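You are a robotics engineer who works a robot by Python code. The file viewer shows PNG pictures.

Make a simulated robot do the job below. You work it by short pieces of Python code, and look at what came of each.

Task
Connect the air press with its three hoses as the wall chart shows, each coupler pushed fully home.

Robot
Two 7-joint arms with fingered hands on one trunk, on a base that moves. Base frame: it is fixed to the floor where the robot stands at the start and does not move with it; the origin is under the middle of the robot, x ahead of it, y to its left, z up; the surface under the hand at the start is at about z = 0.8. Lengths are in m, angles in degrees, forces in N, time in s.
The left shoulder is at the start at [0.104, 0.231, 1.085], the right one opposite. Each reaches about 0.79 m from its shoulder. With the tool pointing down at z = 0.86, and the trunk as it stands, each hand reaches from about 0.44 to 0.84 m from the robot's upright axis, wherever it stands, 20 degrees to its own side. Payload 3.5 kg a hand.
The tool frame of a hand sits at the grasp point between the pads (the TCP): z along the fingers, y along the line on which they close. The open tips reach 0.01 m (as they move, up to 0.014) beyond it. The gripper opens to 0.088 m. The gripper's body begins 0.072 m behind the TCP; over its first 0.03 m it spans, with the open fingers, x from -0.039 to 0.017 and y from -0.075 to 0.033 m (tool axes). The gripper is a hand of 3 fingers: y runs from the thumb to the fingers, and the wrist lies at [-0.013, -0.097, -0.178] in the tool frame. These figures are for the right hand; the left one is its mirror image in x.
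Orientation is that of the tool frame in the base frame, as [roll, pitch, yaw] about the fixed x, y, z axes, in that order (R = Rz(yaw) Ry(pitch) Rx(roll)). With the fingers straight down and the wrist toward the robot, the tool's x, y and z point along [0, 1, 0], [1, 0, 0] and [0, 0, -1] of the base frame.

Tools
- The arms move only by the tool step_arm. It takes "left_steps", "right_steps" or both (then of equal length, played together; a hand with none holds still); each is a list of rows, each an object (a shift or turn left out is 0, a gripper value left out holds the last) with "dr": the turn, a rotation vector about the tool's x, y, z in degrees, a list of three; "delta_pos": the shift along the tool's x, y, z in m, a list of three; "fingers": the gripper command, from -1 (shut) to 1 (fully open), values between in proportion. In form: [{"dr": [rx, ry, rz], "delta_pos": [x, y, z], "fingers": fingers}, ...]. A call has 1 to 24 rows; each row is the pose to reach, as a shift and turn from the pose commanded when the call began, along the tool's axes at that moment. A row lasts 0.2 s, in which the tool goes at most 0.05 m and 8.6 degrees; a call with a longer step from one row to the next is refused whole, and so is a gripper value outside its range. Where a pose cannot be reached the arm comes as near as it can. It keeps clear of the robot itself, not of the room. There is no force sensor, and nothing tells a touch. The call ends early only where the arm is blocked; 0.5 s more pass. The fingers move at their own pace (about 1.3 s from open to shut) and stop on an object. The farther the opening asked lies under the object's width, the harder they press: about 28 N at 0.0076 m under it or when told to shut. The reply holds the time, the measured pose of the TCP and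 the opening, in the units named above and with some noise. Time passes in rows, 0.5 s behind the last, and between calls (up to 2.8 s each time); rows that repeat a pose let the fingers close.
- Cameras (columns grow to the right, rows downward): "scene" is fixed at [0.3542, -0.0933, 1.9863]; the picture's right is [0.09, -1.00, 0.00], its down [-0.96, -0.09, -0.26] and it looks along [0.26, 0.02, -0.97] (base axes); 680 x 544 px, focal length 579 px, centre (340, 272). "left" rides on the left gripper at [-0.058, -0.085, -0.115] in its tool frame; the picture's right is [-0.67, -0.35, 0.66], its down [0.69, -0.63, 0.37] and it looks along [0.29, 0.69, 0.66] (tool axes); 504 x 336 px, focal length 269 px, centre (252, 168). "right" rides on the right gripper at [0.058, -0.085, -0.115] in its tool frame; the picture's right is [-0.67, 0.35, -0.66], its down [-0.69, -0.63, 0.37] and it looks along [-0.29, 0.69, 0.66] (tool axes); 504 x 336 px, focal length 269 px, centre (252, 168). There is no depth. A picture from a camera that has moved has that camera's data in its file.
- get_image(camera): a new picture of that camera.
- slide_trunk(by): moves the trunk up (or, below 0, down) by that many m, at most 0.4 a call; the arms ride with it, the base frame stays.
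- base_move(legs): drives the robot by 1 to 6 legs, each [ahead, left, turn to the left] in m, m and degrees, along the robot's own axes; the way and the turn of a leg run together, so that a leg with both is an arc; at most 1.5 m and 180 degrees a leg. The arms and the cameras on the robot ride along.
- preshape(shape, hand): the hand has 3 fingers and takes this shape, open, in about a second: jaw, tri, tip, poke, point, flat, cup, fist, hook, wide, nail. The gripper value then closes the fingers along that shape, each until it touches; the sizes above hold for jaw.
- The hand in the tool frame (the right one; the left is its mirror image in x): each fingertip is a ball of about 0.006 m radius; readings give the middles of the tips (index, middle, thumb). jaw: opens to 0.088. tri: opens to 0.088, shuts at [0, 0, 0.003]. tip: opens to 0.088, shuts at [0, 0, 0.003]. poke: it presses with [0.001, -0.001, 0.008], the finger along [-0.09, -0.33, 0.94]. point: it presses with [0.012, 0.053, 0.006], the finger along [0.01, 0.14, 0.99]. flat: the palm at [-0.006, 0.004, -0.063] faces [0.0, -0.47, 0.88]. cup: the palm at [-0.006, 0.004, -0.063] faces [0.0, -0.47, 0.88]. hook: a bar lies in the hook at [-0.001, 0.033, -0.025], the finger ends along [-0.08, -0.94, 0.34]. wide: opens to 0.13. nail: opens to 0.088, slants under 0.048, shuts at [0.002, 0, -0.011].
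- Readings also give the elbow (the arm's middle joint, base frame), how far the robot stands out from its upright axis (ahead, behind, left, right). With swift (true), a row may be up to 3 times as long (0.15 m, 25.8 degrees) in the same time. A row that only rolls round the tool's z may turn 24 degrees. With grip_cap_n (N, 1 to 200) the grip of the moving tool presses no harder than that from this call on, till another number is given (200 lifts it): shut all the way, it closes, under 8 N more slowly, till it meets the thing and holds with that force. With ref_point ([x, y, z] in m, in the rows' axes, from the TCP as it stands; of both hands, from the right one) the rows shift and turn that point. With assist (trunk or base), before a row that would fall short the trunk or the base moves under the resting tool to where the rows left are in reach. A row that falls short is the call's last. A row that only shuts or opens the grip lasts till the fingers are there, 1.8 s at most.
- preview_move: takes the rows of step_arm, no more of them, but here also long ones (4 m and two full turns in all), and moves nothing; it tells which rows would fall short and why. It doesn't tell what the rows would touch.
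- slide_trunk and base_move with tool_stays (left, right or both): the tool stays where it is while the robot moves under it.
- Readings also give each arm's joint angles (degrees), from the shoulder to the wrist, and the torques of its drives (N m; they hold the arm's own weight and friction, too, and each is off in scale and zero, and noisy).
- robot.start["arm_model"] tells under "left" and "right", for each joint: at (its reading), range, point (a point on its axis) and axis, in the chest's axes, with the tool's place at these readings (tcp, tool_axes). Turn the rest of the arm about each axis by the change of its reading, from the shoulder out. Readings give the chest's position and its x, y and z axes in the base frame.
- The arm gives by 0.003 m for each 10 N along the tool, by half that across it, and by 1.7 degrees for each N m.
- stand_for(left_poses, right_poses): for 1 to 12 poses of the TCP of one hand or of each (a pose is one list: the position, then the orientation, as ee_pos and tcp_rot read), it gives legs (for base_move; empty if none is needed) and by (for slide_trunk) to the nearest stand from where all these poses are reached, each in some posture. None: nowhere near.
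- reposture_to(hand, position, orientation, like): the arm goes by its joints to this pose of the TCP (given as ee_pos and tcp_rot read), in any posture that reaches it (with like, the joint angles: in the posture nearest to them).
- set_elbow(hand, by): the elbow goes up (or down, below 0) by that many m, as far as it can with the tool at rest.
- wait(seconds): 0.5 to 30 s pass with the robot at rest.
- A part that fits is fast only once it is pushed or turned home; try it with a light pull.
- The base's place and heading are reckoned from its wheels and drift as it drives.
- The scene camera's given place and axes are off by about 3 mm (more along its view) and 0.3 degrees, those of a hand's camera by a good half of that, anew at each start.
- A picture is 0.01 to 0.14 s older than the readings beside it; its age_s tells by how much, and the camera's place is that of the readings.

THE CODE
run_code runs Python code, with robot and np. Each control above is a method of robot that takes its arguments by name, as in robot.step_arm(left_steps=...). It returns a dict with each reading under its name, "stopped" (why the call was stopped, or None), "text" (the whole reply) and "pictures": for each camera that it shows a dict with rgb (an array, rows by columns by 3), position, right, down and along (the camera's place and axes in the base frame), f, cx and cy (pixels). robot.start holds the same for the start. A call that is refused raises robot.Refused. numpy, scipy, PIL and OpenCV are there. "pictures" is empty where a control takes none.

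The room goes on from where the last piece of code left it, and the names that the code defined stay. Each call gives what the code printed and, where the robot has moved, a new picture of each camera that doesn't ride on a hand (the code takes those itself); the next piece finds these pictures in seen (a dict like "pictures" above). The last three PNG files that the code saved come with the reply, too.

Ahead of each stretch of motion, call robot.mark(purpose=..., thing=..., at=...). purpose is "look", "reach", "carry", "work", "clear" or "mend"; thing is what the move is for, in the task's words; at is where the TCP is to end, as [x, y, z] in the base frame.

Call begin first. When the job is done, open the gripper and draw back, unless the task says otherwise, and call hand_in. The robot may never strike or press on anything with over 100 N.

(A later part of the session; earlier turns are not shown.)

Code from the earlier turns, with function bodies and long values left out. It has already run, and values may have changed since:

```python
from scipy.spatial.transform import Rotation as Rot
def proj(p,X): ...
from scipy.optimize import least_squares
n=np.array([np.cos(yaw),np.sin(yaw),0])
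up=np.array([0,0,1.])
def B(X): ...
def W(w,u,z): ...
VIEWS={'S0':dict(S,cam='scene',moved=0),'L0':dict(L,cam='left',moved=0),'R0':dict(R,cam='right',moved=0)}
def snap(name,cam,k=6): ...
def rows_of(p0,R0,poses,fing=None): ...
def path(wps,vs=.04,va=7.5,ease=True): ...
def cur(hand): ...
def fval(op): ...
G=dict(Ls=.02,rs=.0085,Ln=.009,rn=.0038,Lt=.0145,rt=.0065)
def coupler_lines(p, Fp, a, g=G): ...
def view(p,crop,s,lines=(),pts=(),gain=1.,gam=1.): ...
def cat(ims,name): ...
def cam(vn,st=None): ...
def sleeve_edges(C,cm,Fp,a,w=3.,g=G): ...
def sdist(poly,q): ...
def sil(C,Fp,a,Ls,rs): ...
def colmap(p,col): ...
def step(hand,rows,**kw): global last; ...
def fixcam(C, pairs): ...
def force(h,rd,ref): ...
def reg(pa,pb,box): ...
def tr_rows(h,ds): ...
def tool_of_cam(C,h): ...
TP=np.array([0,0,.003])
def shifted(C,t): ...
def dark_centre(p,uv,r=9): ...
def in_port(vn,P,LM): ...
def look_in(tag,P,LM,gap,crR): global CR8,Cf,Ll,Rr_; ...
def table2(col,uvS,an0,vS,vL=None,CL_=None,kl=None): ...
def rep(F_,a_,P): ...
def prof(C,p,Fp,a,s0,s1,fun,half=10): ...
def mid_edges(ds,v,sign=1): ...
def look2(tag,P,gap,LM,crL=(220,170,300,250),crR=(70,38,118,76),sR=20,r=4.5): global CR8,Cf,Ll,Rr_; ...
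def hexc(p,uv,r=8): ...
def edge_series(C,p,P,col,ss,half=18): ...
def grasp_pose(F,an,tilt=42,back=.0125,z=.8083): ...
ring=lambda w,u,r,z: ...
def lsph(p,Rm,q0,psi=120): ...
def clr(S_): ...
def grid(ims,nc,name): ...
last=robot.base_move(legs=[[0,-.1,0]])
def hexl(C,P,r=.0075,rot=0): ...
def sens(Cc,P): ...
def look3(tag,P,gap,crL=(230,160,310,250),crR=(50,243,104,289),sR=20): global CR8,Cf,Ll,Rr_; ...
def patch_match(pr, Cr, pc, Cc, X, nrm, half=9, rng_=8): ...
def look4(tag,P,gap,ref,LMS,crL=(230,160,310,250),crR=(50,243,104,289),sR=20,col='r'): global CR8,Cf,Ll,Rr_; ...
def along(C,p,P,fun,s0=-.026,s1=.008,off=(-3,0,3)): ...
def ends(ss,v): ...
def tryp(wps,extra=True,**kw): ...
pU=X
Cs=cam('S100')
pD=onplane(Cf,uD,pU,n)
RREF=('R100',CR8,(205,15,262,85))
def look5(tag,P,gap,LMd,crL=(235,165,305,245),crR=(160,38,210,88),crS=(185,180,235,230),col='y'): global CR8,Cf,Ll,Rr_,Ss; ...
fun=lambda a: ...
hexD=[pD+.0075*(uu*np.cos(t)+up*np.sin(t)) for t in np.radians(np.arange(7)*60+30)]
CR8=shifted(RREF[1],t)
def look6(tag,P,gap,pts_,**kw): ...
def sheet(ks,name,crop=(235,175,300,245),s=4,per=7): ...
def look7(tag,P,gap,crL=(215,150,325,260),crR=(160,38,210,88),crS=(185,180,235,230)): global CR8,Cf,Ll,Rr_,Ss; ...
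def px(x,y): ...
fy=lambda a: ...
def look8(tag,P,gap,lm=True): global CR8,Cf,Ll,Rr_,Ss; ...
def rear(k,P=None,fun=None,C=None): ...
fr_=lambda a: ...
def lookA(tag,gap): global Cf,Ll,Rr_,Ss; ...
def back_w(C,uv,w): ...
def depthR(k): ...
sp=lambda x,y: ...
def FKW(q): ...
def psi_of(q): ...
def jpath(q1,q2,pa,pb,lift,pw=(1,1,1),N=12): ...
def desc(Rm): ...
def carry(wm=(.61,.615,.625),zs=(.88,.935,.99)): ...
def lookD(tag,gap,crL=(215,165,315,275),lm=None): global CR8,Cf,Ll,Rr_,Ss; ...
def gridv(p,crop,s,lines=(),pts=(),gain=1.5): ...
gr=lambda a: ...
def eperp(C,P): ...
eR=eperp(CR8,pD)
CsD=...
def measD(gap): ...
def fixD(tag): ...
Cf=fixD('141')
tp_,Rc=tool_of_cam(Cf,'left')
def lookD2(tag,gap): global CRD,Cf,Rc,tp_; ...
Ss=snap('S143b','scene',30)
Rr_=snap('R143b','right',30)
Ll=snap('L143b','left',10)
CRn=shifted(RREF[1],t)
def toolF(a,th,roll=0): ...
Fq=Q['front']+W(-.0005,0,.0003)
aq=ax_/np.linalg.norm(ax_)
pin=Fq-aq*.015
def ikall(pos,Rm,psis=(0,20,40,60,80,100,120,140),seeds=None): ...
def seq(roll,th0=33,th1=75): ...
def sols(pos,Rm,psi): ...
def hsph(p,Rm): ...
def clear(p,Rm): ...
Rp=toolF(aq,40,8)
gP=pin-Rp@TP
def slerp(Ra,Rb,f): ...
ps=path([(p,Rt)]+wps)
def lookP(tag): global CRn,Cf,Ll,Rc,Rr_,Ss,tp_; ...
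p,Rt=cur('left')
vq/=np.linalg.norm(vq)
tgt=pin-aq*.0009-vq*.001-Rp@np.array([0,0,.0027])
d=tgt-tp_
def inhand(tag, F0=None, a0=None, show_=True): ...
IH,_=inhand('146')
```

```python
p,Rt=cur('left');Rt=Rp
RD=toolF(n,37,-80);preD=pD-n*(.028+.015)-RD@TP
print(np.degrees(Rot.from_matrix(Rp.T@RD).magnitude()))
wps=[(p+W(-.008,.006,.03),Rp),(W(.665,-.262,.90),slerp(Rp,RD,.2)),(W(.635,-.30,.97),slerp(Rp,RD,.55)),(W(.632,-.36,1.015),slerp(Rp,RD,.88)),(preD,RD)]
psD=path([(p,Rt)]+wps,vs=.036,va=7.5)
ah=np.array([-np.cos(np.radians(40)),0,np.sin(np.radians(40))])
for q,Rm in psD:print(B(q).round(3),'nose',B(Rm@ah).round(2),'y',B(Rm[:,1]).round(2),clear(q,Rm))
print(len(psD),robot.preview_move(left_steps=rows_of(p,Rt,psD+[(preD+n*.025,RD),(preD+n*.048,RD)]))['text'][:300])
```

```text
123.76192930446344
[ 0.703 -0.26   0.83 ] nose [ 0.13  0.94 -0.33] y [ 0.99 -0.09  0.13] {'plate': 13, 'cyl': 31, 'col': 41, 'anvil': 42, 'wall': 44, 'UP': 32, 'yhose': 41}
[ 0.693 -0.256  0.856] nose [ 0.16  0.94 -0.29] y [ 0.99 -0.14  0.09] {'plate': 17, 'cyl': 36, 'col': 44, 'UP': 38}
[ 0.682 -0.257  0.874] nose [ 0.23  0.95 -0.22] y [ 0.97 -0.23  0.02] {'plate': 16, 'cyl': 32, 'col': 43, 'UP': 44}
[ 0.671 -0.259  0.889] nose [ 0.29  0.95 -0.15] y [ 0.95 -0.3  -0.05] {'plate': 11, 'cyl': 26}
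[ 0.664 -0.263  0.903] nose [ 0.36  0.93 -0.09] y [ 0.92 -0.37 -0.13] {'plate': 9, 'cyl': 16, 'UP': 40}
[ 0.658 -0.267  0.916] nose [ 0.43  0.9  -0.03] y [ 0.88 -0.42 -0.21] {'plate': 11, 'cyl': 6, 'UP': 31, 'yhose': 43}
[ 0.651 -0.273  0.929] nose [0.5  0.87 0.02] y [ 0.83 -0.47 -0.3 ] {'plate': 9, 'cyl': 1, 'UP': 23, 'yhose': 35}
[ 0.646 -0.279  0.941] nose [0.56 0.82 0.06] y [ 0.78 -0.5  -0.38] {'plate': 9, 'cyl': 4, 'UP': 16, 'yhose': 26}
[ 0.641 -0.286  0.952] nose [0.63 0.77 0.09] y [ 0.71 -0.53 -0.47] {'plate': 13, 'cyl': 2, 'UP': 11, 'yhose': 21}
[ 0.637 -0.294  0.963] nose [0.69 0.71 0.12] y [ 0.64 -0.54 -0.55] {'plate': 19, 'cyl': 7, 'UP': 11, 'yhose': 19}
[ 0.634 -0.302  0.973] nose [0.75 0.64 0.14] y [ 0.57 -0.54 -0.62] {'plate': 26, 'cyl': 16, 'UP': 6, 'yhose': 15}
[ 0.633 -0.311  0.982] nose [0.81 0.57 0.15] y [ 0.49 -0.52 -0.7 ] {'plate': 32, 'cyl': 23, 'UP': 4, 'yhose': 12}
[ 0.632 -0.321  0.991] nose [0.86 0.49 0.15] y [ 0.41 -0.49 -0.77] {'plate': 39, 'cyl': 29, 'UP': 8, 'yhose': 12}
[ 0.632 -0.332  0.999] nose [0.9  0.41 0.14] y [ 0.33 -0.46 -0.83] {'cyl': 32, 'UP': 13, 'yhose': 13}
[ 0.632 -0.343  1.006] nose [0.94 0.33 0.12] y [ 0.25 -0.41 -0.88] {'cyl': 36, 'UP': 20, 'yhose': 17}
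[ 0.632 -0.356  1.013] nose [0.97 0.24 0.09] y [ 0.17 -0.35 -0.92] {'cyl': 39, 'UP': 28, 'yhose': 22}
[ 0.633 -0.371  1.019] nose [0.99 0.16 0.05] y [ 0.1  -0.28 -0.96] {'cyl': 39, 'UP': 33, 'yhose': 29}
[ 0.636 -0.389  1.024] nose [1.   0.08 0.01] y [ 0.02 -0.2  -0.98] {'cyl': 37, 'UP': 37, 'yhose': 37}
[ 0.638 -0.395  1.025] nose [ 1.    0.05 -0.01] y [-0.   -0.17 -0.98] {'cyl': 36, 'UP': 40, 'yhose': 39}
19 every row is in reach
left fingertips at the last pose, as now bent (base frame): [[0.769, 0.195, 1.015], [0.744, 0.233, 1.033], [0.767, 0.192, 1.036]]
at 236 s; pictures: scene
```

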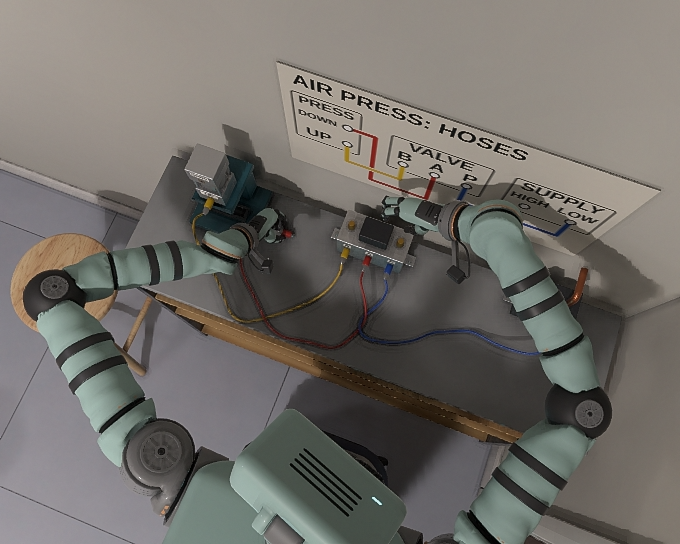

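```python
wps=[(p+W(-.010,.010,.03),Rp),(W(.655,-.245,.90),slerp(Rp,RD,.18)),(W(.622,-.268,.985),slerp(Rp,RD,.52)),(W(.622,-.34,1.03),slerp(Rp,RD,.86)),(preD,RD)]
psD=path([(p,Rt)]+wps,vs=.036,va=7.5)
mn=[min(list(clear(q,Rm).values())+[45]) for q,Rm in psD];print(mn)
pv=robot.preview_move(left_steps=rows_of(p,Rt,psD+[(preD+n*.025,RD),(preD+n*.048,RD)]))['text'];print(len(psD),pv[:200])
if 'every row' in pv and min(mn)>=12:
    robot.mark(purpose='carry',thing='red hose coupler to PRESS DOWN',at=[float(v) for v in pD-n*.017])
    step('left',rows_of(p,Rt,psD),grip_cap_n=8)
    lookD('147',.028,crL=(225,150,345,260));IH,(Fr,ar)=inhand('147');print(B(Fr-pD).round(4),B(ar).round(3))
```

```text
[15, 24, 25, 27, 28, 31, 29, 29, 32, 31, 33, 37, 39, 40, 43, 41, 38, 39, 36]
19 every row is in reach
left fingertips at the last pose, as now bent (base frame): [[0.769, 0.195, 1.015], [0.744, 0.233, 1.033], [0.767, 0.192, 1.036]]
t 240.2 stopped None left B [ 0.6379 -0.3968  1.0255] rot [-97.8, 6.0, -159.0] open 0.0079 
 tips [[-0.0003, 0.0094, 0.0039], [0.0067, -0.0022, -0.0483], [-0.0007, -0.0108, 0.0023]] 
 q [98.7, 115.0, -86.0, 106.3, 155.6, -59.4, 137.9] elbow [ 0.229 -0.536  1.162] tq [4.3, 3.17, 5.34, -0.86, 0.34, 0.2, -0.24] chest [0.1681, -0.0302, 1.0643]
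reg [-0.06  0.16] tcp-port [-0.0448 -0.0034  0.0006] raw [-0.0447 -0.0037  0.0005] tips [array([-0.0422, -0.0021, -0.0092]), array([-0.0429, -0.0001,  0.011 ])]
in-hand angle 37.4, axis above tips -0.06 mm, front ahead 14.9 mm, yaw 0.017, res 0.09
[-0.0276 -0.001   0.0006] [ 1.     0.003 -0.016]
at 241 s; pictures: scene, a.png, b.png, c.png
```

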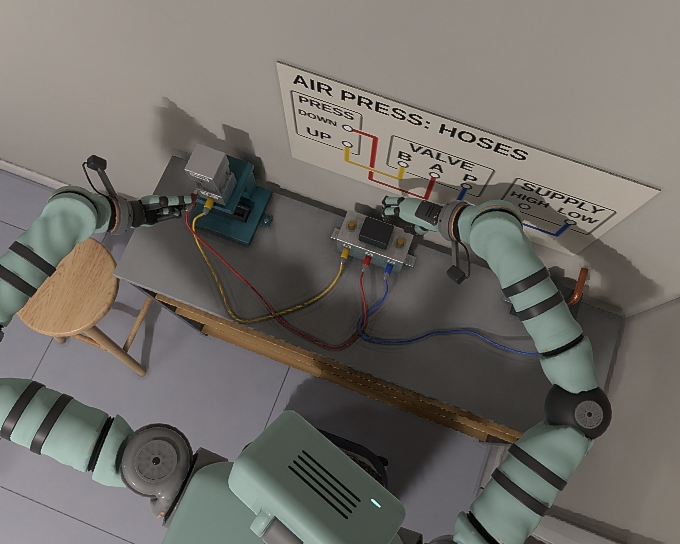

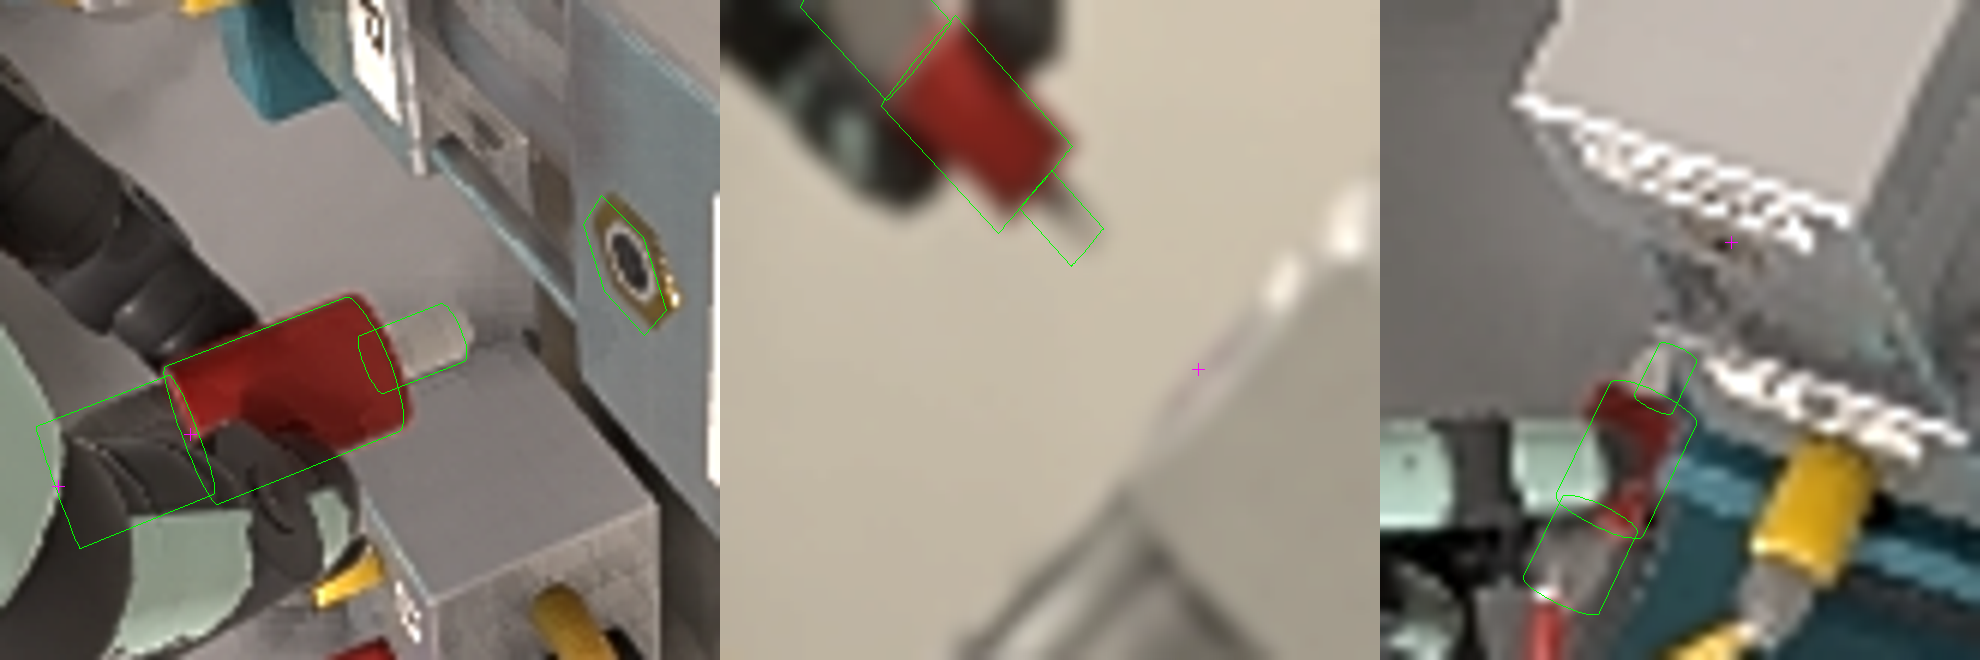

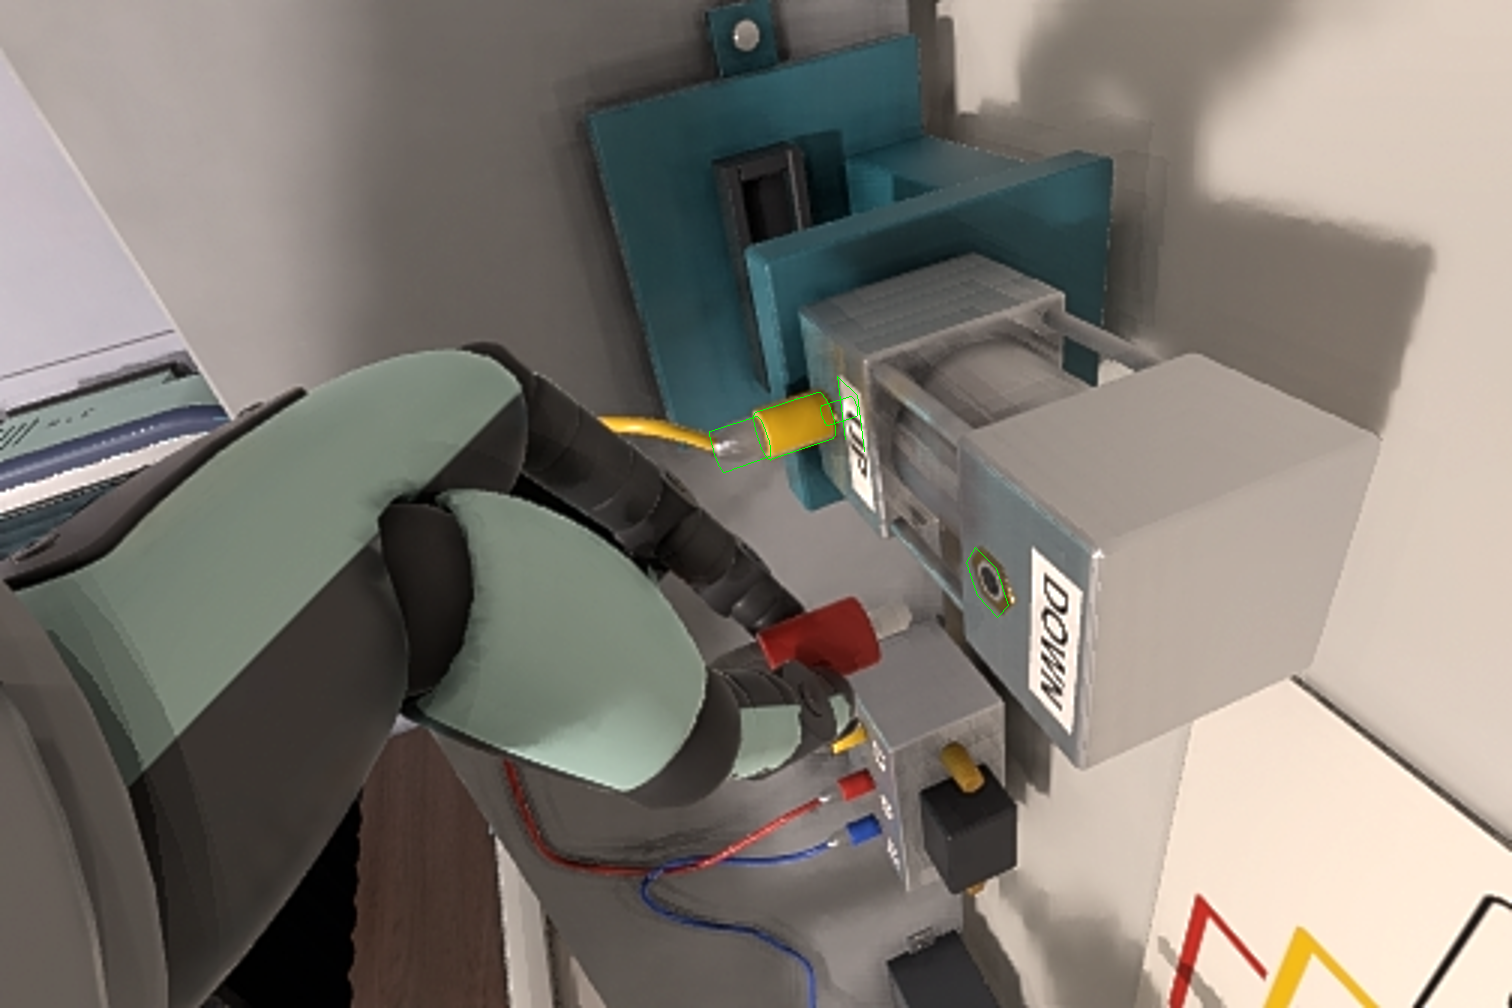

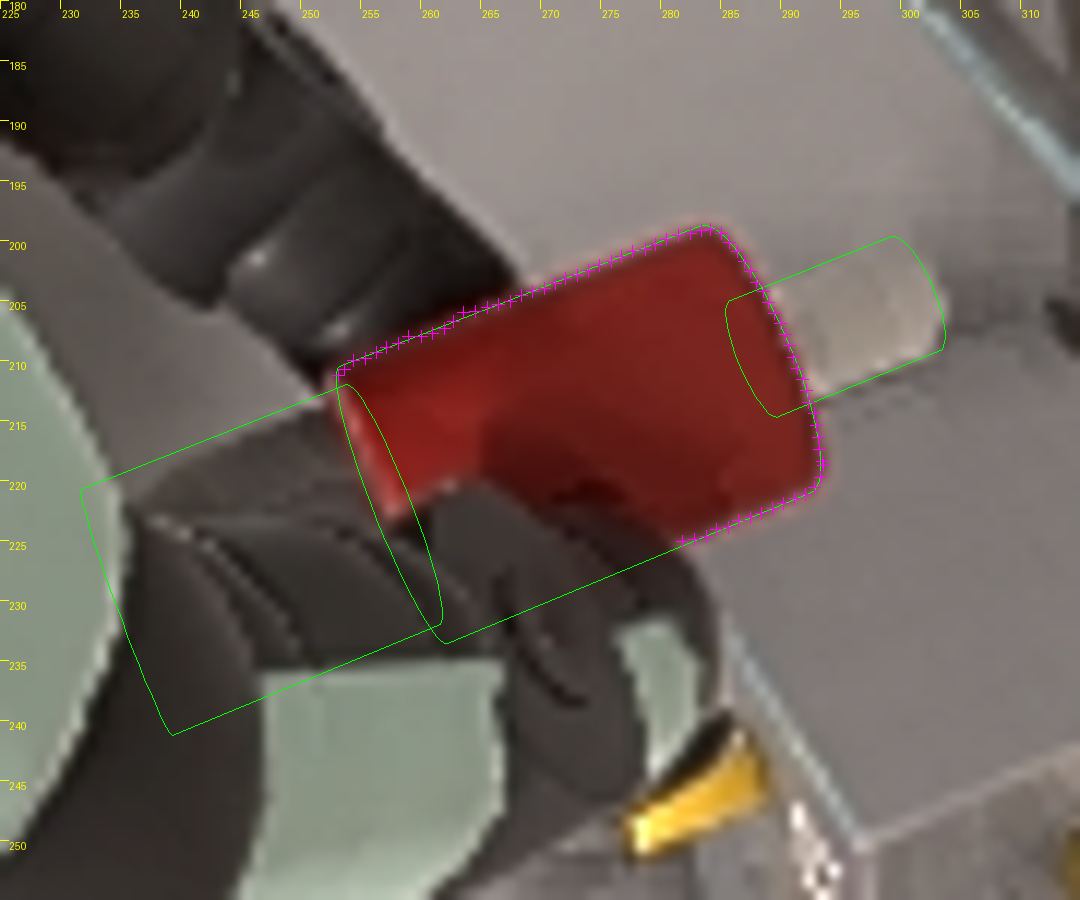

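```python
C0=cam('L147');hc=dark_centre(Ll,proj(C0,pD)+[.7,0],r=5.5);print(hc,proj(C0,pD))
def fit3(tag,gap,Cf,hand_prior=True):
    # sleeve outline in the hand camera, plus mid-lines in the two far cameras
    p_=VIEWS['L'+tag];Fm=pD-n*gap;CRD=shifted(CR8,eR*-.45);ex=[]
    for s in (-.011,-.007,-.003):
        ds,v,e=prof(CRD,Rr_,Fm,n,s-.001,s+.001,fr_,half=8);ex.append((CRD,s,np.mean(mid_edges(ds,v,1)),.3))
    if gap>.009:
        for s in (.003,.0055):
            ds,v,e=prof(CRD,Rr_,Fm,n,s-.0007,s+.0007,gr,half=4.5);ex.append((CRD,s,np.mean(mid_edges(ds,v,1)),.25))
    for s in (-.003,-.006,-.017):
        ds,v,e=prof(CsD,Ss,Fm,n,s-.001,s+.001,fr_,half=7);l,r=mid_edges(ds,v,1);print('S',s,round(l,2),round(r,2))
        if s==-.003 and 7<r-l<8.8:ex.append((CsD,s,(l+r)/2,.25))
    print([(round(s,4),round(o,2)) for _,s,o,_ in ex])
    un=lambda x:(Fm+W(*x[:3])/1e3,W(1,x[3],x[4])/np.linalg.norm([1,x[3],x[4]]))
    t_,R_=tool_of_cam(Cf,'left');ft=np.array(last['left_fingertips']);m=t_+R_@((ft[0]+ft[2])/2)
    x=np.zeros(5)
    for it in range(4):
        e=sleeve_edges(Cf,colmap(p_,'r'),*un(x),w=4.5 if it<2 else 2.5);e=e[e[:,4]>.3*np.percentile(e[:,4],80)]
        F_,a=un(x);e=e[(e[:,1]<proj(Cf,F_-a*.008)[1]-3)|(e[:,0]>282)]
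        def f(x):
            F_,a=un(x);r=list(sdist(sil(Cf,F_,a,G['Ls'],G['rs']),e[:,:2])/.6)
            for C,s,o,sg in ex:r.append(((proj(C,F_+a*s)-proj(C,Fm+n*s))@eperp(C,Fm)-o)/sg)
            if hand_prior:r+=[(a@R_[:,1])/.04,((F_-a*.015-m)@R_[:,1])/.001]
            return r
        s_=least_squares(f,x,loss='soft_l1',x_scale=[1,1,1,.03,.03]);x=s_.x
    F_,a=un(x);print('res',np.round(s_.fun[len(e):],1));print('front',B(F_-pD).round(4),'axis',B(a).round(3),'tip',B(F_+a*.0088-pD).round(4),'pinch',B(F_-a*.015-pD).round(4),'tips mid',B(m-pD).round(4))
    c0=proj(CRD,Fm).astype(int);c1=proj(Cs,Fm).astype(int)
    cat([gridv(p_,(245,175,345,245),8,coupler_lines(Cf,F_,a)+[proj(Cf,np.array(hexD))],pts=[proj(Cf,pD)]),gridv(Rr_,(c0[0]-16,max(c0[1]-16,0),c0[0]+12,c0[1]+12),20,coupler_lines(CRD,F_,a),pts=[proj(CRD,pD)],gain=1.4),gridv(Ss,(c1[0]-13,c1[1]-10,c1[0]+11,c1[1]+18),20,coupler_lines(CsD,F_,a),pts=[proj(CsD,pD)],gain=1.6)],'a.png')
    return F_,a
Cf=C147=fixcam(C0,[(pD,hc)]);Fr,ar=fit3('147',.028,Cf)
gridv(Ll,(318,178,345,210),24,[proj(Cf,np.array(hexD))],[hc]).save('b.png')
```

```text
[330.5552 193.4267] [328.854  194.3013]
cam fix mm [-0.8  0.5  0.2] [-0.02 -0.04  0.01] res [-0.  0.]
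S -0.003 -4.67 3.32
S -0.006 -4.88 3.51
S -0.017 0.15 3.81
[(-0.011, np.float64(0.39)), (-0.007, np.float64(-0.04)), (-0.003, np.float64(-0.33)), (0.003, np.float64(-0.36)), (0.0055, np.float64(-0.39)), (-0.003, np.float64(-0.67))]
res [-1.9 -0.6  0.2  0.1  0.1  1.4 -0.1  0.4]
front [-0.0284 -0.0006  0.0003] axis [ 1.    -0.022  0.011] tip [-0.0196 -0.0007  0.0004] pinch [-0.0434 -0.0002  0.0002] tips mid [-0.0435 -0.0008  0.0007]
at 241 s; pictures: a.png, b.png
```

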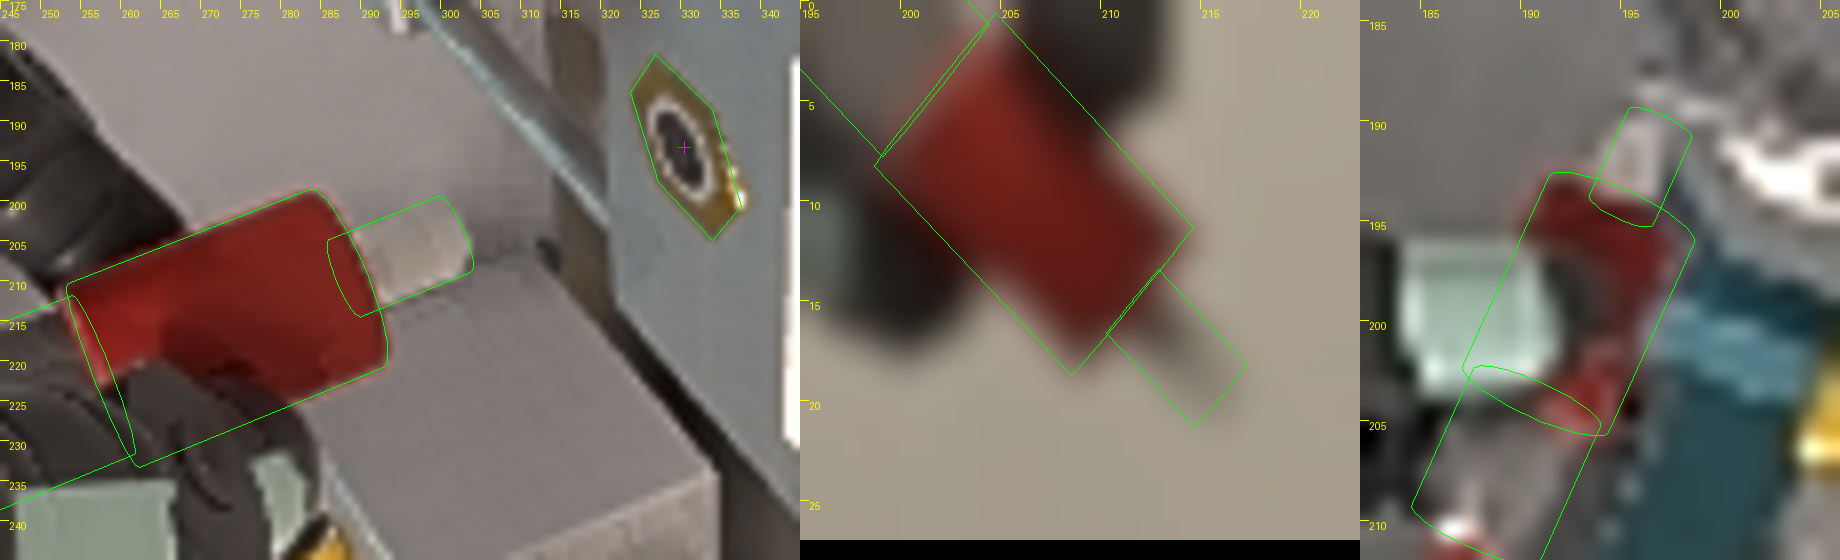

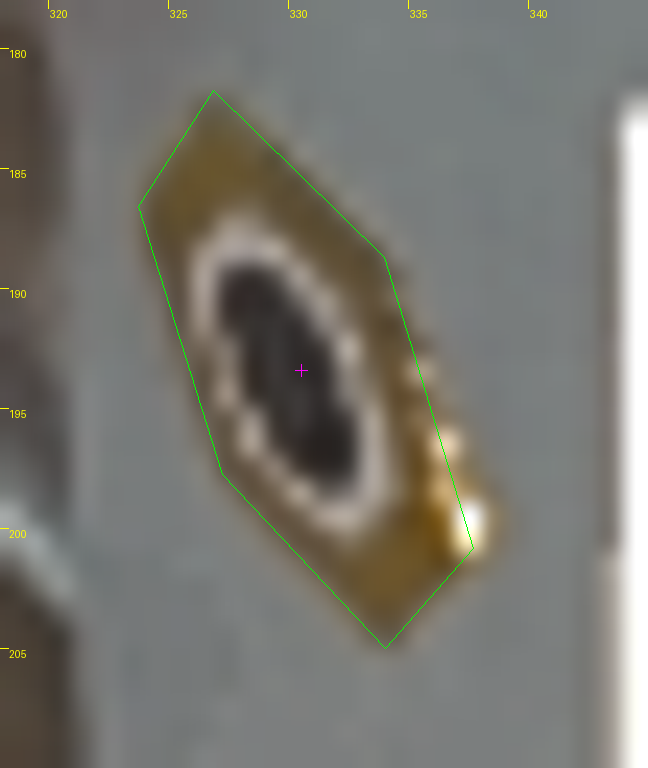

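```python
p,Rt=cur('left')
robot.mark(purpose='work',thing='red hose coupler into PRESS DOWN',at=[float(v) for v in p+W(.03,.0008,-.0004)])
rows=tr_rows('left',[(.006,.0004,-.0002),(.012,.0007,-.0004),(.016,.0008,-.0004),(.0175,.0008,-.0004)])
print(robot.preview_move(left_steps=rows)['text'][:60])
step('left',rows)
LME=[(back_w(C147,q,B(pD)[0]),h) for q,h in (((350,196),8),((354,232),8),((284,140),7))]
def lookE(tag,gap):
    global Ll,Ss,Rr_,Cf,CR8,Fr,ar,IH
    Rr_=snap('R'+tag,'right',30);Ll=snap('L'+tag,'left',10);Ss=snap('S'+tag,'scene',20);C=cam('L'+tag);pairs=[]
    t=reg(VIEWS[RREF[0]],Rr_,RREF[2]);CR8=shifted(RREF[1],t)
    for X,h in LME:
        uv,s_,tt=patch_match(VIEWS['L147'],C147,Ll,C,X,n,half=h);print('lm',round(s_,3),tt.round(2))
        if s_>.85:pairs.append((X,uv))
    Cf=fixcam(C,pairs) if pairs else C
    print('reg',t.round(2),'raw',B(cur('left')[0]-pD).round(4),'F',force('left',last,REFE))
    IH,_=inhand(tag,show_=False);Fr,ar=fit3(tag,gap,Cf)
REFE=[last]
lookE('148',.011)
```

```text
every row is in reach
left fingertips at the last pose, as n
t 241.7 stopped None left B [ 0.6548 -0.3941  1.0251] rot [-97.9, 6.2, -159.1] open 0.0079 
 tips [[-0.0003, 0.0094, 0.0039], [0.0067, -0.0022, -0.0483], [-0.0007, -0.0108, 0.0023]] 
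 q [98.5, 111.8, -85.6, 103.2, 155.1, -59.4, 138.2] elbow [ 0.248 -0.535  1.162] tq [4.65, 2.98, 5.39, -1.25, 0.28, 0.11, -0.17] chest [0.1679, -0.0303, 1.0643]
lm 0.967 [ 1.37 -0.49]
lm 0.95 [ 1.35 -0.43]
lm 0.913 [1.24 0.14]
cam fix mm [-0.7  0.2 -0.6] [ 0.03 -0.05  0.01] res [ 0.   0.1 -0.  -0.  -0.1 -0.2]
reg [-0.01  0.08] raw [-0.0277 -0.0011  0.0001] F [0. 0. 0.]
in-hand angle 39.5, axis above tips -0.07 mm, front ahead 14.9 mm, yaw 0.041, res 0.06
S -0.003 -4.28 3.82
S -0.006 -4.57 4.0
S -0.017 0.4 4.64
[(-0.011, np.float64(1.42)), (-0.007, np.float64(0.9)), (-0.003, np.float64(0.84)), (0.003, np.float64(0.53)), (0.0055, np.float64(0.48)), (-0.003, np.float64(-0.23))]
res [-2.2 -0.6 -0.5  0.4  0.5  2.4 -0.1  0.2]
front [-0.0112  0.0003 -0.0009] axis [ 1.    -0.019  0.009] tip [-0.0024  0.0001 -0.0009] pinch [-0.0262  0.0006 -0.0011] tips mid [-0.0262  0.0003 -0.0008]
at 242 s; pictures: scene, a.png
```

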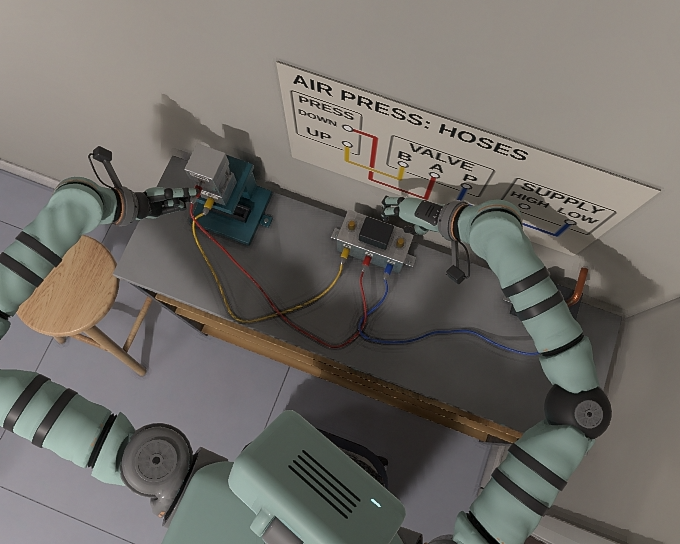

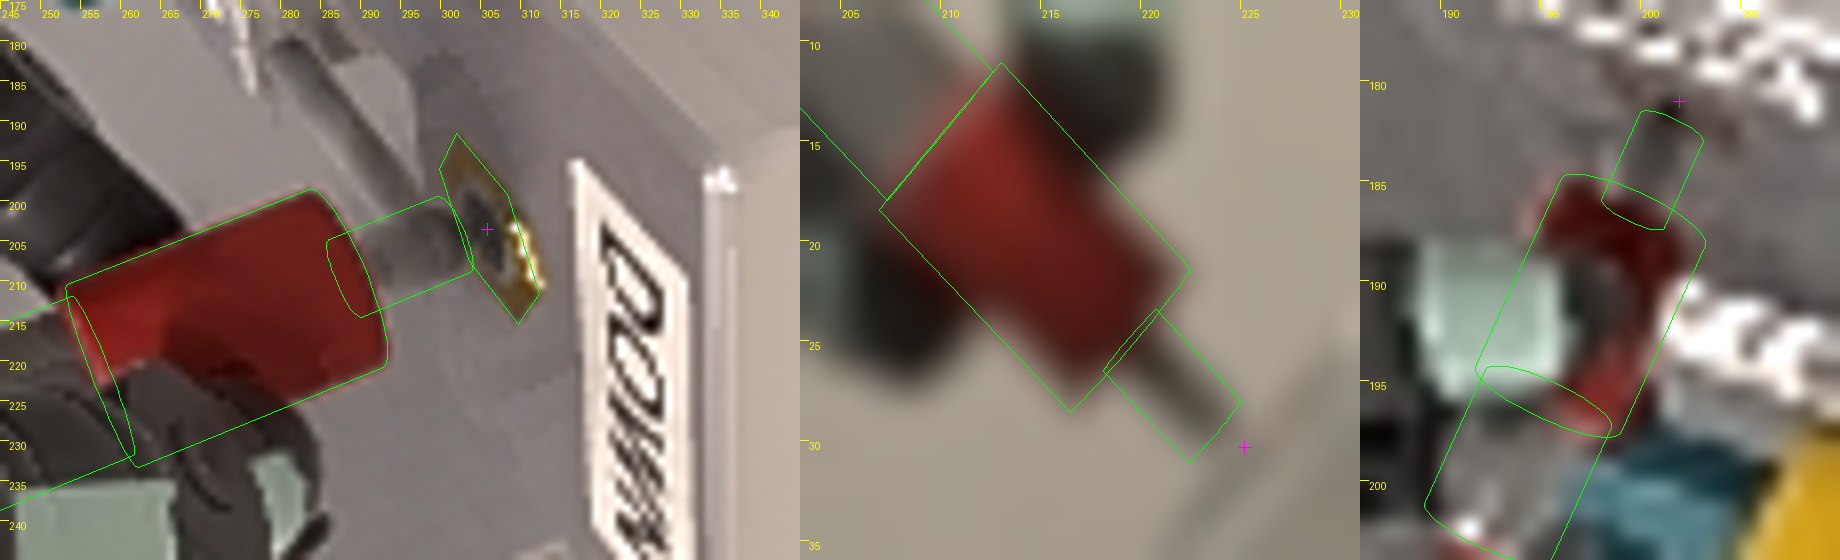

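```python
rows=tr_rows('left',[(.001,.0001,.0008),(.003,.0001,.0008),(.005,.0001,.0008),(.007,.0001,.0008)])
print(robot.preview_move(left_steps=rows)['text'][:60])
step('left',rows,grip_cap_n=12)
lookE('149',.0065)
```

```text
every row is in reach
left fingertips at the last pose, as n
t 242.7 stopped None left B [ 0.6604 -0.394   1.025 ] rot [-97.9, 6.1, -159.0] open 0.0093 
 tips [[0.0003, 0.0095, 0.0035], [0.0067, -0.0022, -0.0483], [-0.0001, -0.0105, 0.0021]] 
 q [98.4, 110.5, -85.3, 101.7, 155.2, -59.9, 138.4] elbow [ 0.256 -0.536  1.157] tq [5.36, 2.32, 6.18, -2.01, 0.29, 0.96, -0.09] chest [0.1664, -0.0298, 1.0647]
lm 0.972 [0.31 1.27]
lm 0.945 [0.34 1.34]
lm 0.93 [0.13 0.47]
cam fix mm [-0.  -0.5  0.6] [-0.01 -0.01 -0.02] res [ 0.  -0.1 -0.  -0.1 -0.   0.1]
reg [0.05 0.54] raw [-0.0221 -0.001  -0.    ] F [5.6 0.4 0.6]
in-hand angle 41.0, axis above tips 0.48 mm, front ahead 13.9 mm, yaw 0.042, res 0.13
S -0.003 -4.1 4.1
S -0.006 -4.74 4.36
S -0.017 0.29 4.28
[(-0.011, np.float64(1.46)), (-0.007, np.float64(0.82)), (-0.003, np.float64(0.55)), (-0.003, np.float64(-0.0))]
res [-3.2 -0.8  0.3  2.1  0.4  0.6]
front [-0.0068  0.0007 -0.0009] axis [ 0.999  0.038 -0.02 ] tip [ 0.002   0.0011 -0.0011] pinch [-0.0218  0.0002 -0.0006] tips mid [-0.021  0.     0.   ]
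at 243 s; pictures: scene, a.png
```

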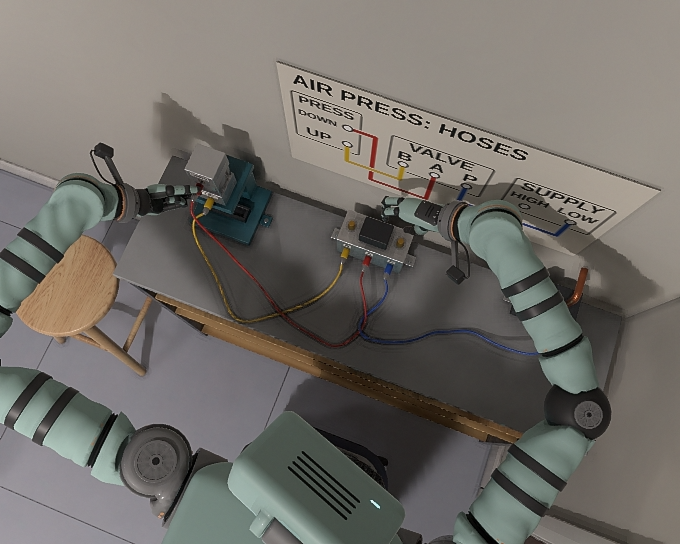

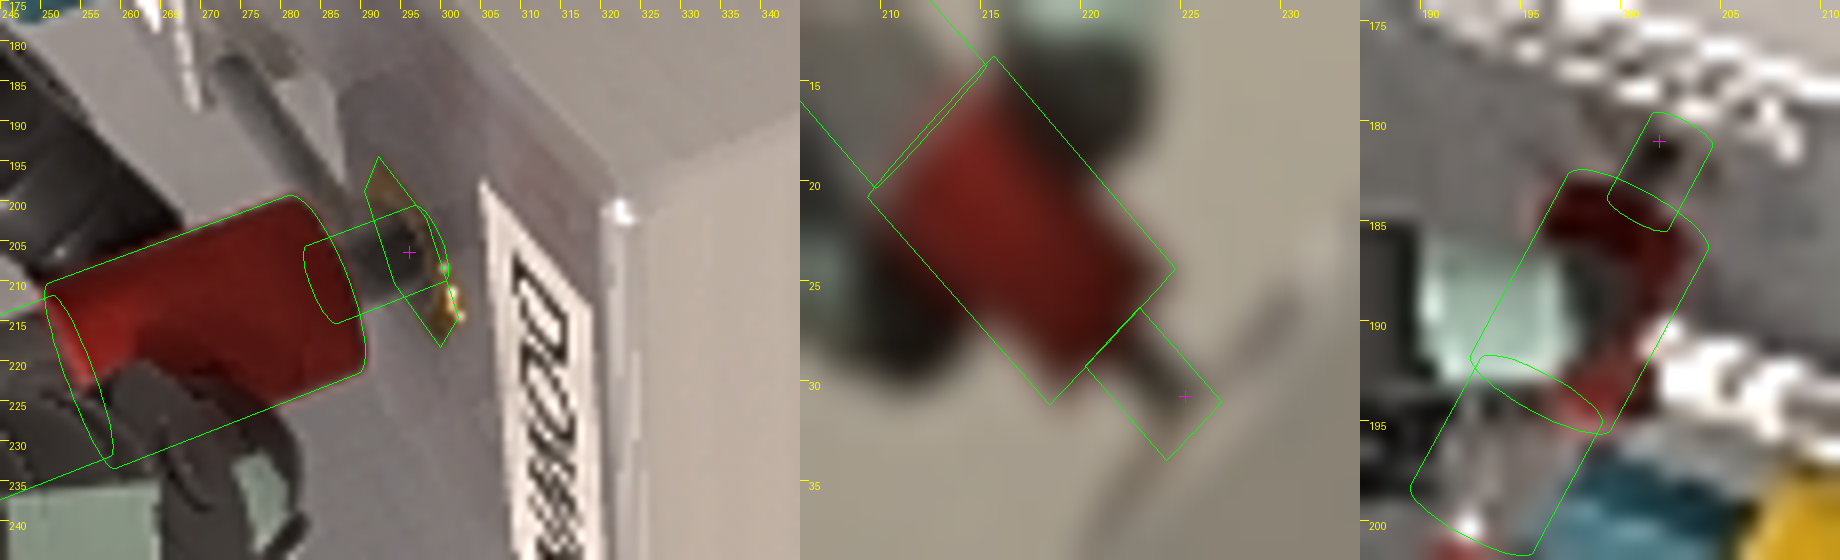

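```python
rows=tr_rows('left',[(.001,0,.0003),(.0025,-.0001,.0004),(.004,-.0002,.0004),(.005,-.0002,.0004)])
print(robot.preview_move(left_steps=rows)['text'][:60])
step('left',rows,grip_cap_n=15)
lookE('150',.004)
```

```text
every row is in reach
left fingertips at the last pose, as n
t 244.1 stopped None left B [ 0.6651 -0.3945  1.026 ] rot [-97.9, 6.0, -159.0] open 0.0086 
 tips [[0.0003, 0.0095, 0.0035], [0.0067, -0.0022, -0.0483], [0.0016, -0.0112, 0.0021]] 
 q [98.4, 109.5, -85.1, 100.6, 155.3, -60.3, 138.6] elbow [ 0.261 -0.534  1.158] tq [6.08, 2.03, 6.38, -1.85, 0.33, 1.1, -0.04] chest [0.1656, -0.0295, 1.0633]
lm 0.91 [ 0.35 -0.66]
lm 0.93 [ 0.38 -0.72]
lm 0.903 [ 0.79 -0.38]
cam fix mm [-0.2  0.2 -0.5] [-0.02 -0.06 -0.04] res [ 0.1 -0.   0.  -0.  -0.2  0. ]
reg [0.18 0.62] raw [-0.0175 -0.0015  0.001 ] F [6.6 0.9 0.9]
in-hand angle 10.7, axis above tips 0.33 mm, front ahead 12.2 mm, yaw -0.268, res 0.11
S -0.003 -3.82 4.38
S -0.006 0.33 4.72
S -0.017 0.17 4.39
[(-0.011, np.float64(0.93)), (-0.007, np.float64(1.0)), (-0.003, np.float64(0.46)), (-0.003, np.float64(0.28))]
res [-1.6 -1.5  0.7  2.7  1.2  0.8]
front [-0.0049  0.0014 -0.0008] axis [ 0.999 -0.019 -0.044] tip [ 0.0039  0.0013 -0.0012] pinch [-0.0199  0.0017 -0.0002] tips mid [-0.0174  0.0009  0.0008]
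at 244 s; pictures: scene, a.png
```

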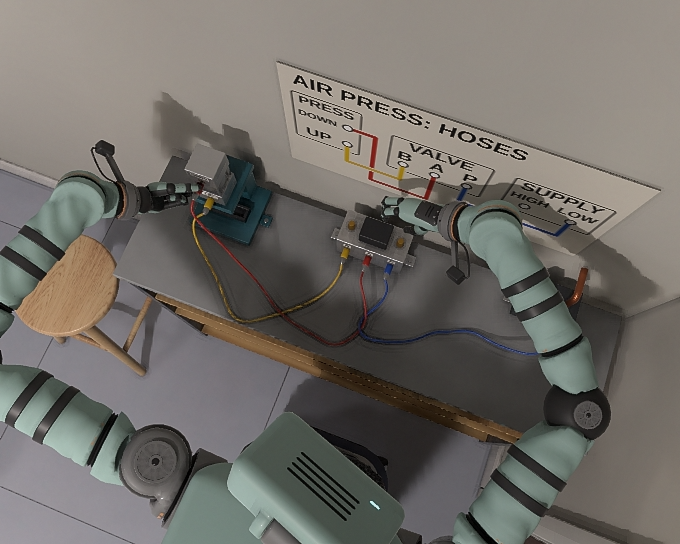

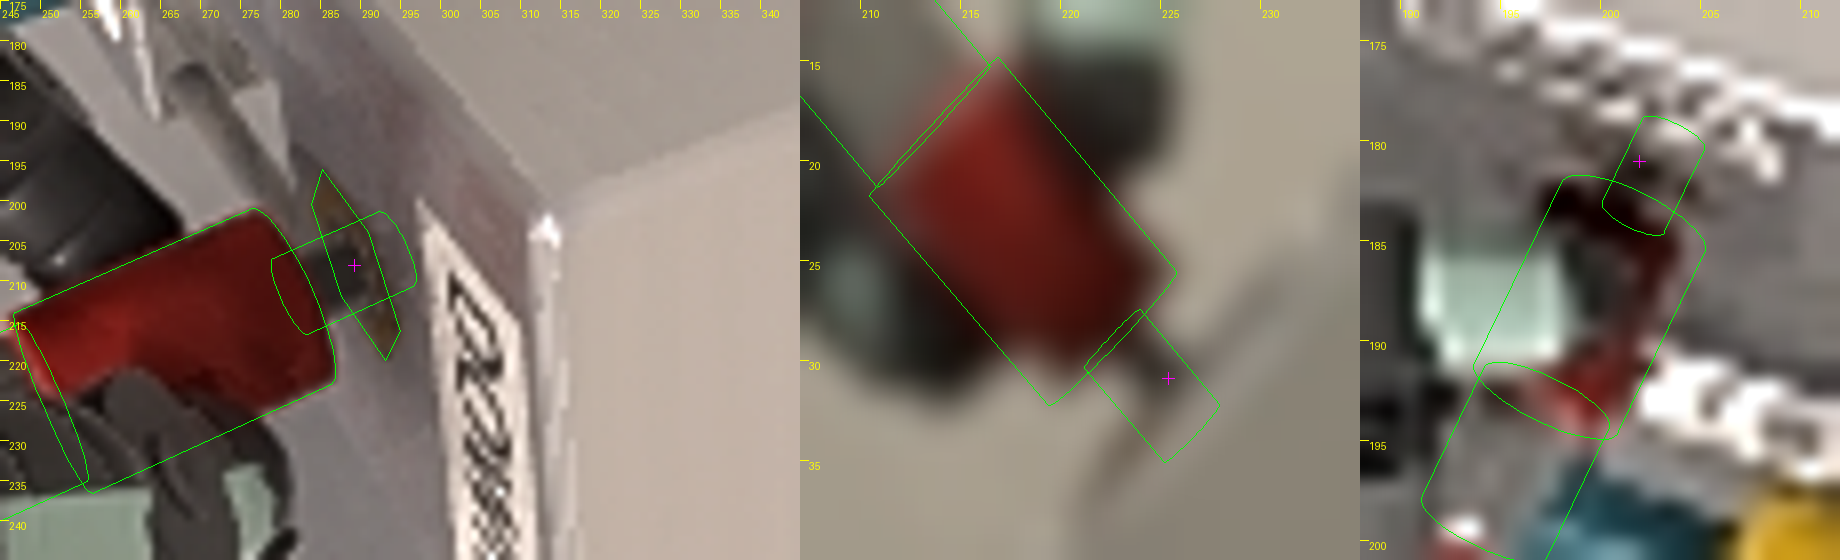

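```python
rows=tr_rows('left',[(.0005,-.0007,-.0003),(.002,-.001,-.0004),(.004,-.0011,-.0004),(.0055,-.0012,-.0004)])
print(robot.preview_move(left_steps=rows)['text'][:60])
step('left',rows,grip_cap_n=18)
IH=[38,0,12,0]
lookE('151',.002)
```

```text
every row is in reach
left fingertips at the last pose, as n
t 245.5 stopped None left B [ 0.6692 -0.3961  1.0262] rot [-97.9, 6.0, -159.1] open 0.0084 
 tips [[-0.0004, 0.0095, 0.003], [0.0067, -0.0022, -0.0483], [0.0005, -0.0099, 0.0029]] 
 q [98.2, 108.4, -84.9, 99.2, 155.5, -60.8, 138.4] elbow [ 0.266 -0.537  1.156] tq [6.33, 3.39, 6.48, -2.14, 0.22, 1.49, 0.03] chest [0.1655, -0.0297, 1.0633]
lm 0.598 [ 0.72 -1.9 ]
lm 0.934 [ 0.57 -1.78]
lm 0.837 [ 1.22 -1.06]
cam fix mm [-0.3  0.8 -0.2] [-0.03 -0.01  0.01] res [-0.  0.]
reg [0.15 0.31] raw [-0.0133 -0.003   0.0012] F [ 7.9 -0.7  1.9]
in-hand angle 41.1, axis above tips -0.72 mm, front ahead 11.1 mm, yaw 0.050, res 0.15
S -0.003 -1.19 4.44
S -0.006 -0.64 4.36
S -0.017 -3.58 3.42
[(-0.011, np.float64(0.93)), (-0.007, np.float64(1.29)), (-0.003, np.float64(0.84))]
res [-0.2 -1.   0.8  0.7  0.9]
front [ 0.0002  0.0013 -0.0015] axis [ 0.998  0.047 -0.035] tip [ 0.009   0.0018 -0.0019] pinch [-0.0147  0.0006 -0.001 ] tips mid [-0.0112 -0.001   0.0002]
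at 246 s; pictures: scene, a.png
```

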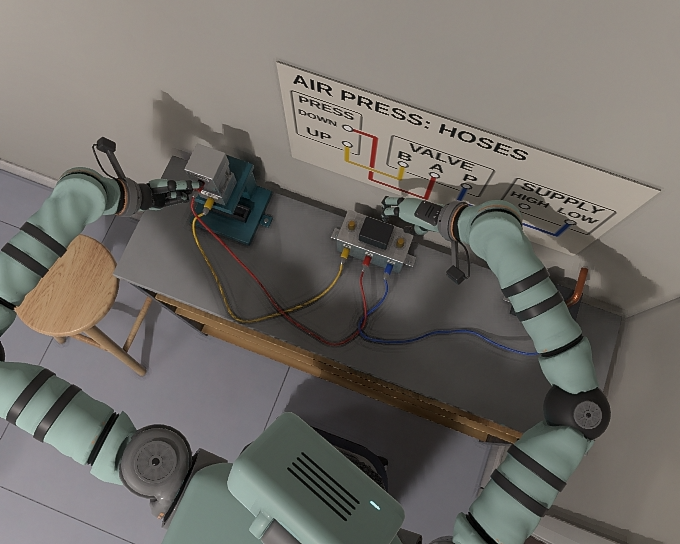

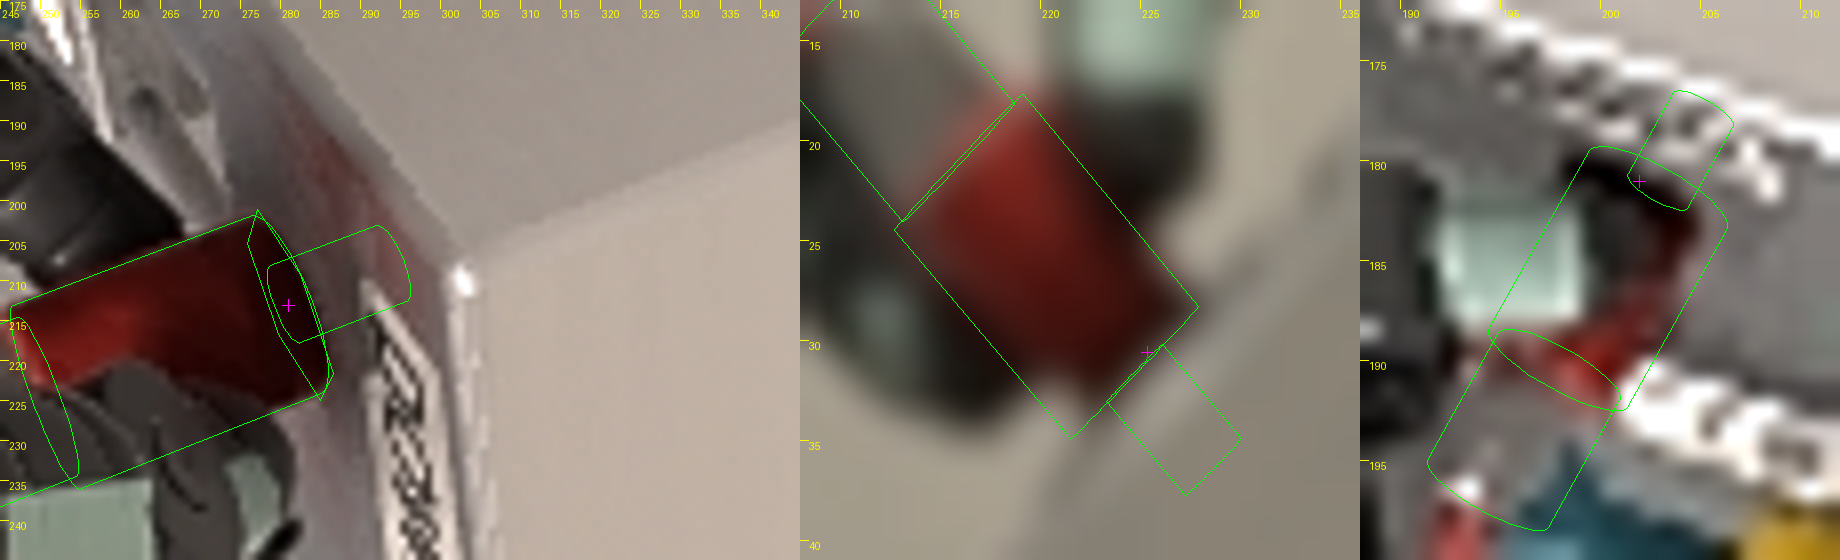

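```python
rows=tr_rows('left',[(.002,0,0),(.004,0,0),(.006,0,0)])
print(robot.preview_move(left_steps=rows)['text'][:60])
step('left',rows)
IH=[38,0,11,0]
lookE('152',.0)
def rearR(k,P=pD,f=fr_):
    C_=shifted(RREF[1],reg(VIEWS[RREF[0]],VIEWS[k],RREF[2]));ss,v=along(C_,VIEWS[k],P,f,s0=-.032,off=(0,));hi=np.median(v[(ss>-17)&(ss<-14)]);lo=np.median(v[(ss<-26)&(ss>-30)]);i=np.argmax((v>(hi+lo)/2)&(ss>-28));return round(float(np.interp((hi+lo)/2,v[i-1:i+1],ss[i-1:i+1])),2)
print([(k,rearR(k),rearR(k,pU,fy)) for k in ('R149','R150','R151','R152')])
```

```text
every row is in reach
left fingertips at the last pose, as n
t 246.5 stopped None left B [ 0.6726 -0.3954  1.0258] rot [-97.9, 6.0, -159.3] open 0.0094 
 tips [[-0.0004, 0.0095, 0.003], [0.0067, -0.0022, -0.0483], [0.0005, -0.0099, 0.0029]] 
 q [98.1, 107.4, -84.9, 98.0, 155.7, -61.1, 138.2] elbow [ 0.269 -0.536  1.158] tq [6.05, 2.6, 6.98, -3.81, 0.15, 2.21, 0.24] chest [0.1638, -0.03, 1.0648]
lm 0.498 [2.33 0.01]
lm 0.91 [1.99 0.02]
lm 0.786 [ 1.96 -0.26]
cam fix mm [-0.9  0.   0.1] [ 0.   -0.03  0.01] res [-0.  0.]
reg [0.41 1.45] raw [-0.0099 -0.0023  0.0008] F [13.8 -1.4  1.6]
in-hand angle 36.6, axis above tips -0.27 mm, front ahead 10.8 mm, yaw 0.006, res 0.13
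S -0.003 -0.72 4.46
S -0.006 0.23 4.37
S -0.017 -3.52 3.42
[(-0.011, np.float64(1.1)), (-0.007, np.float64(1.47)), (-0.003, np.float64(1.06))]
res [-0.7 -0.6  2.1  2.7  0.5]
front [ 0.0018  0.0024 -0.0026] axis [ 0.982  0.137 -0.129] tip [ 0.0105  0.0036 -0.0037] pinch [-0.0129  0.0004 -0.0006] tips mid [-0.0084 -0.0004 -0.    ]
[('R149', -25.81, -19.54), ('R150', -24.33, -19.49), ('R151', -19.6, -19.52), ('R152', -19.23, -19.79)]
at 246 s; pictures: scene, a.png
```

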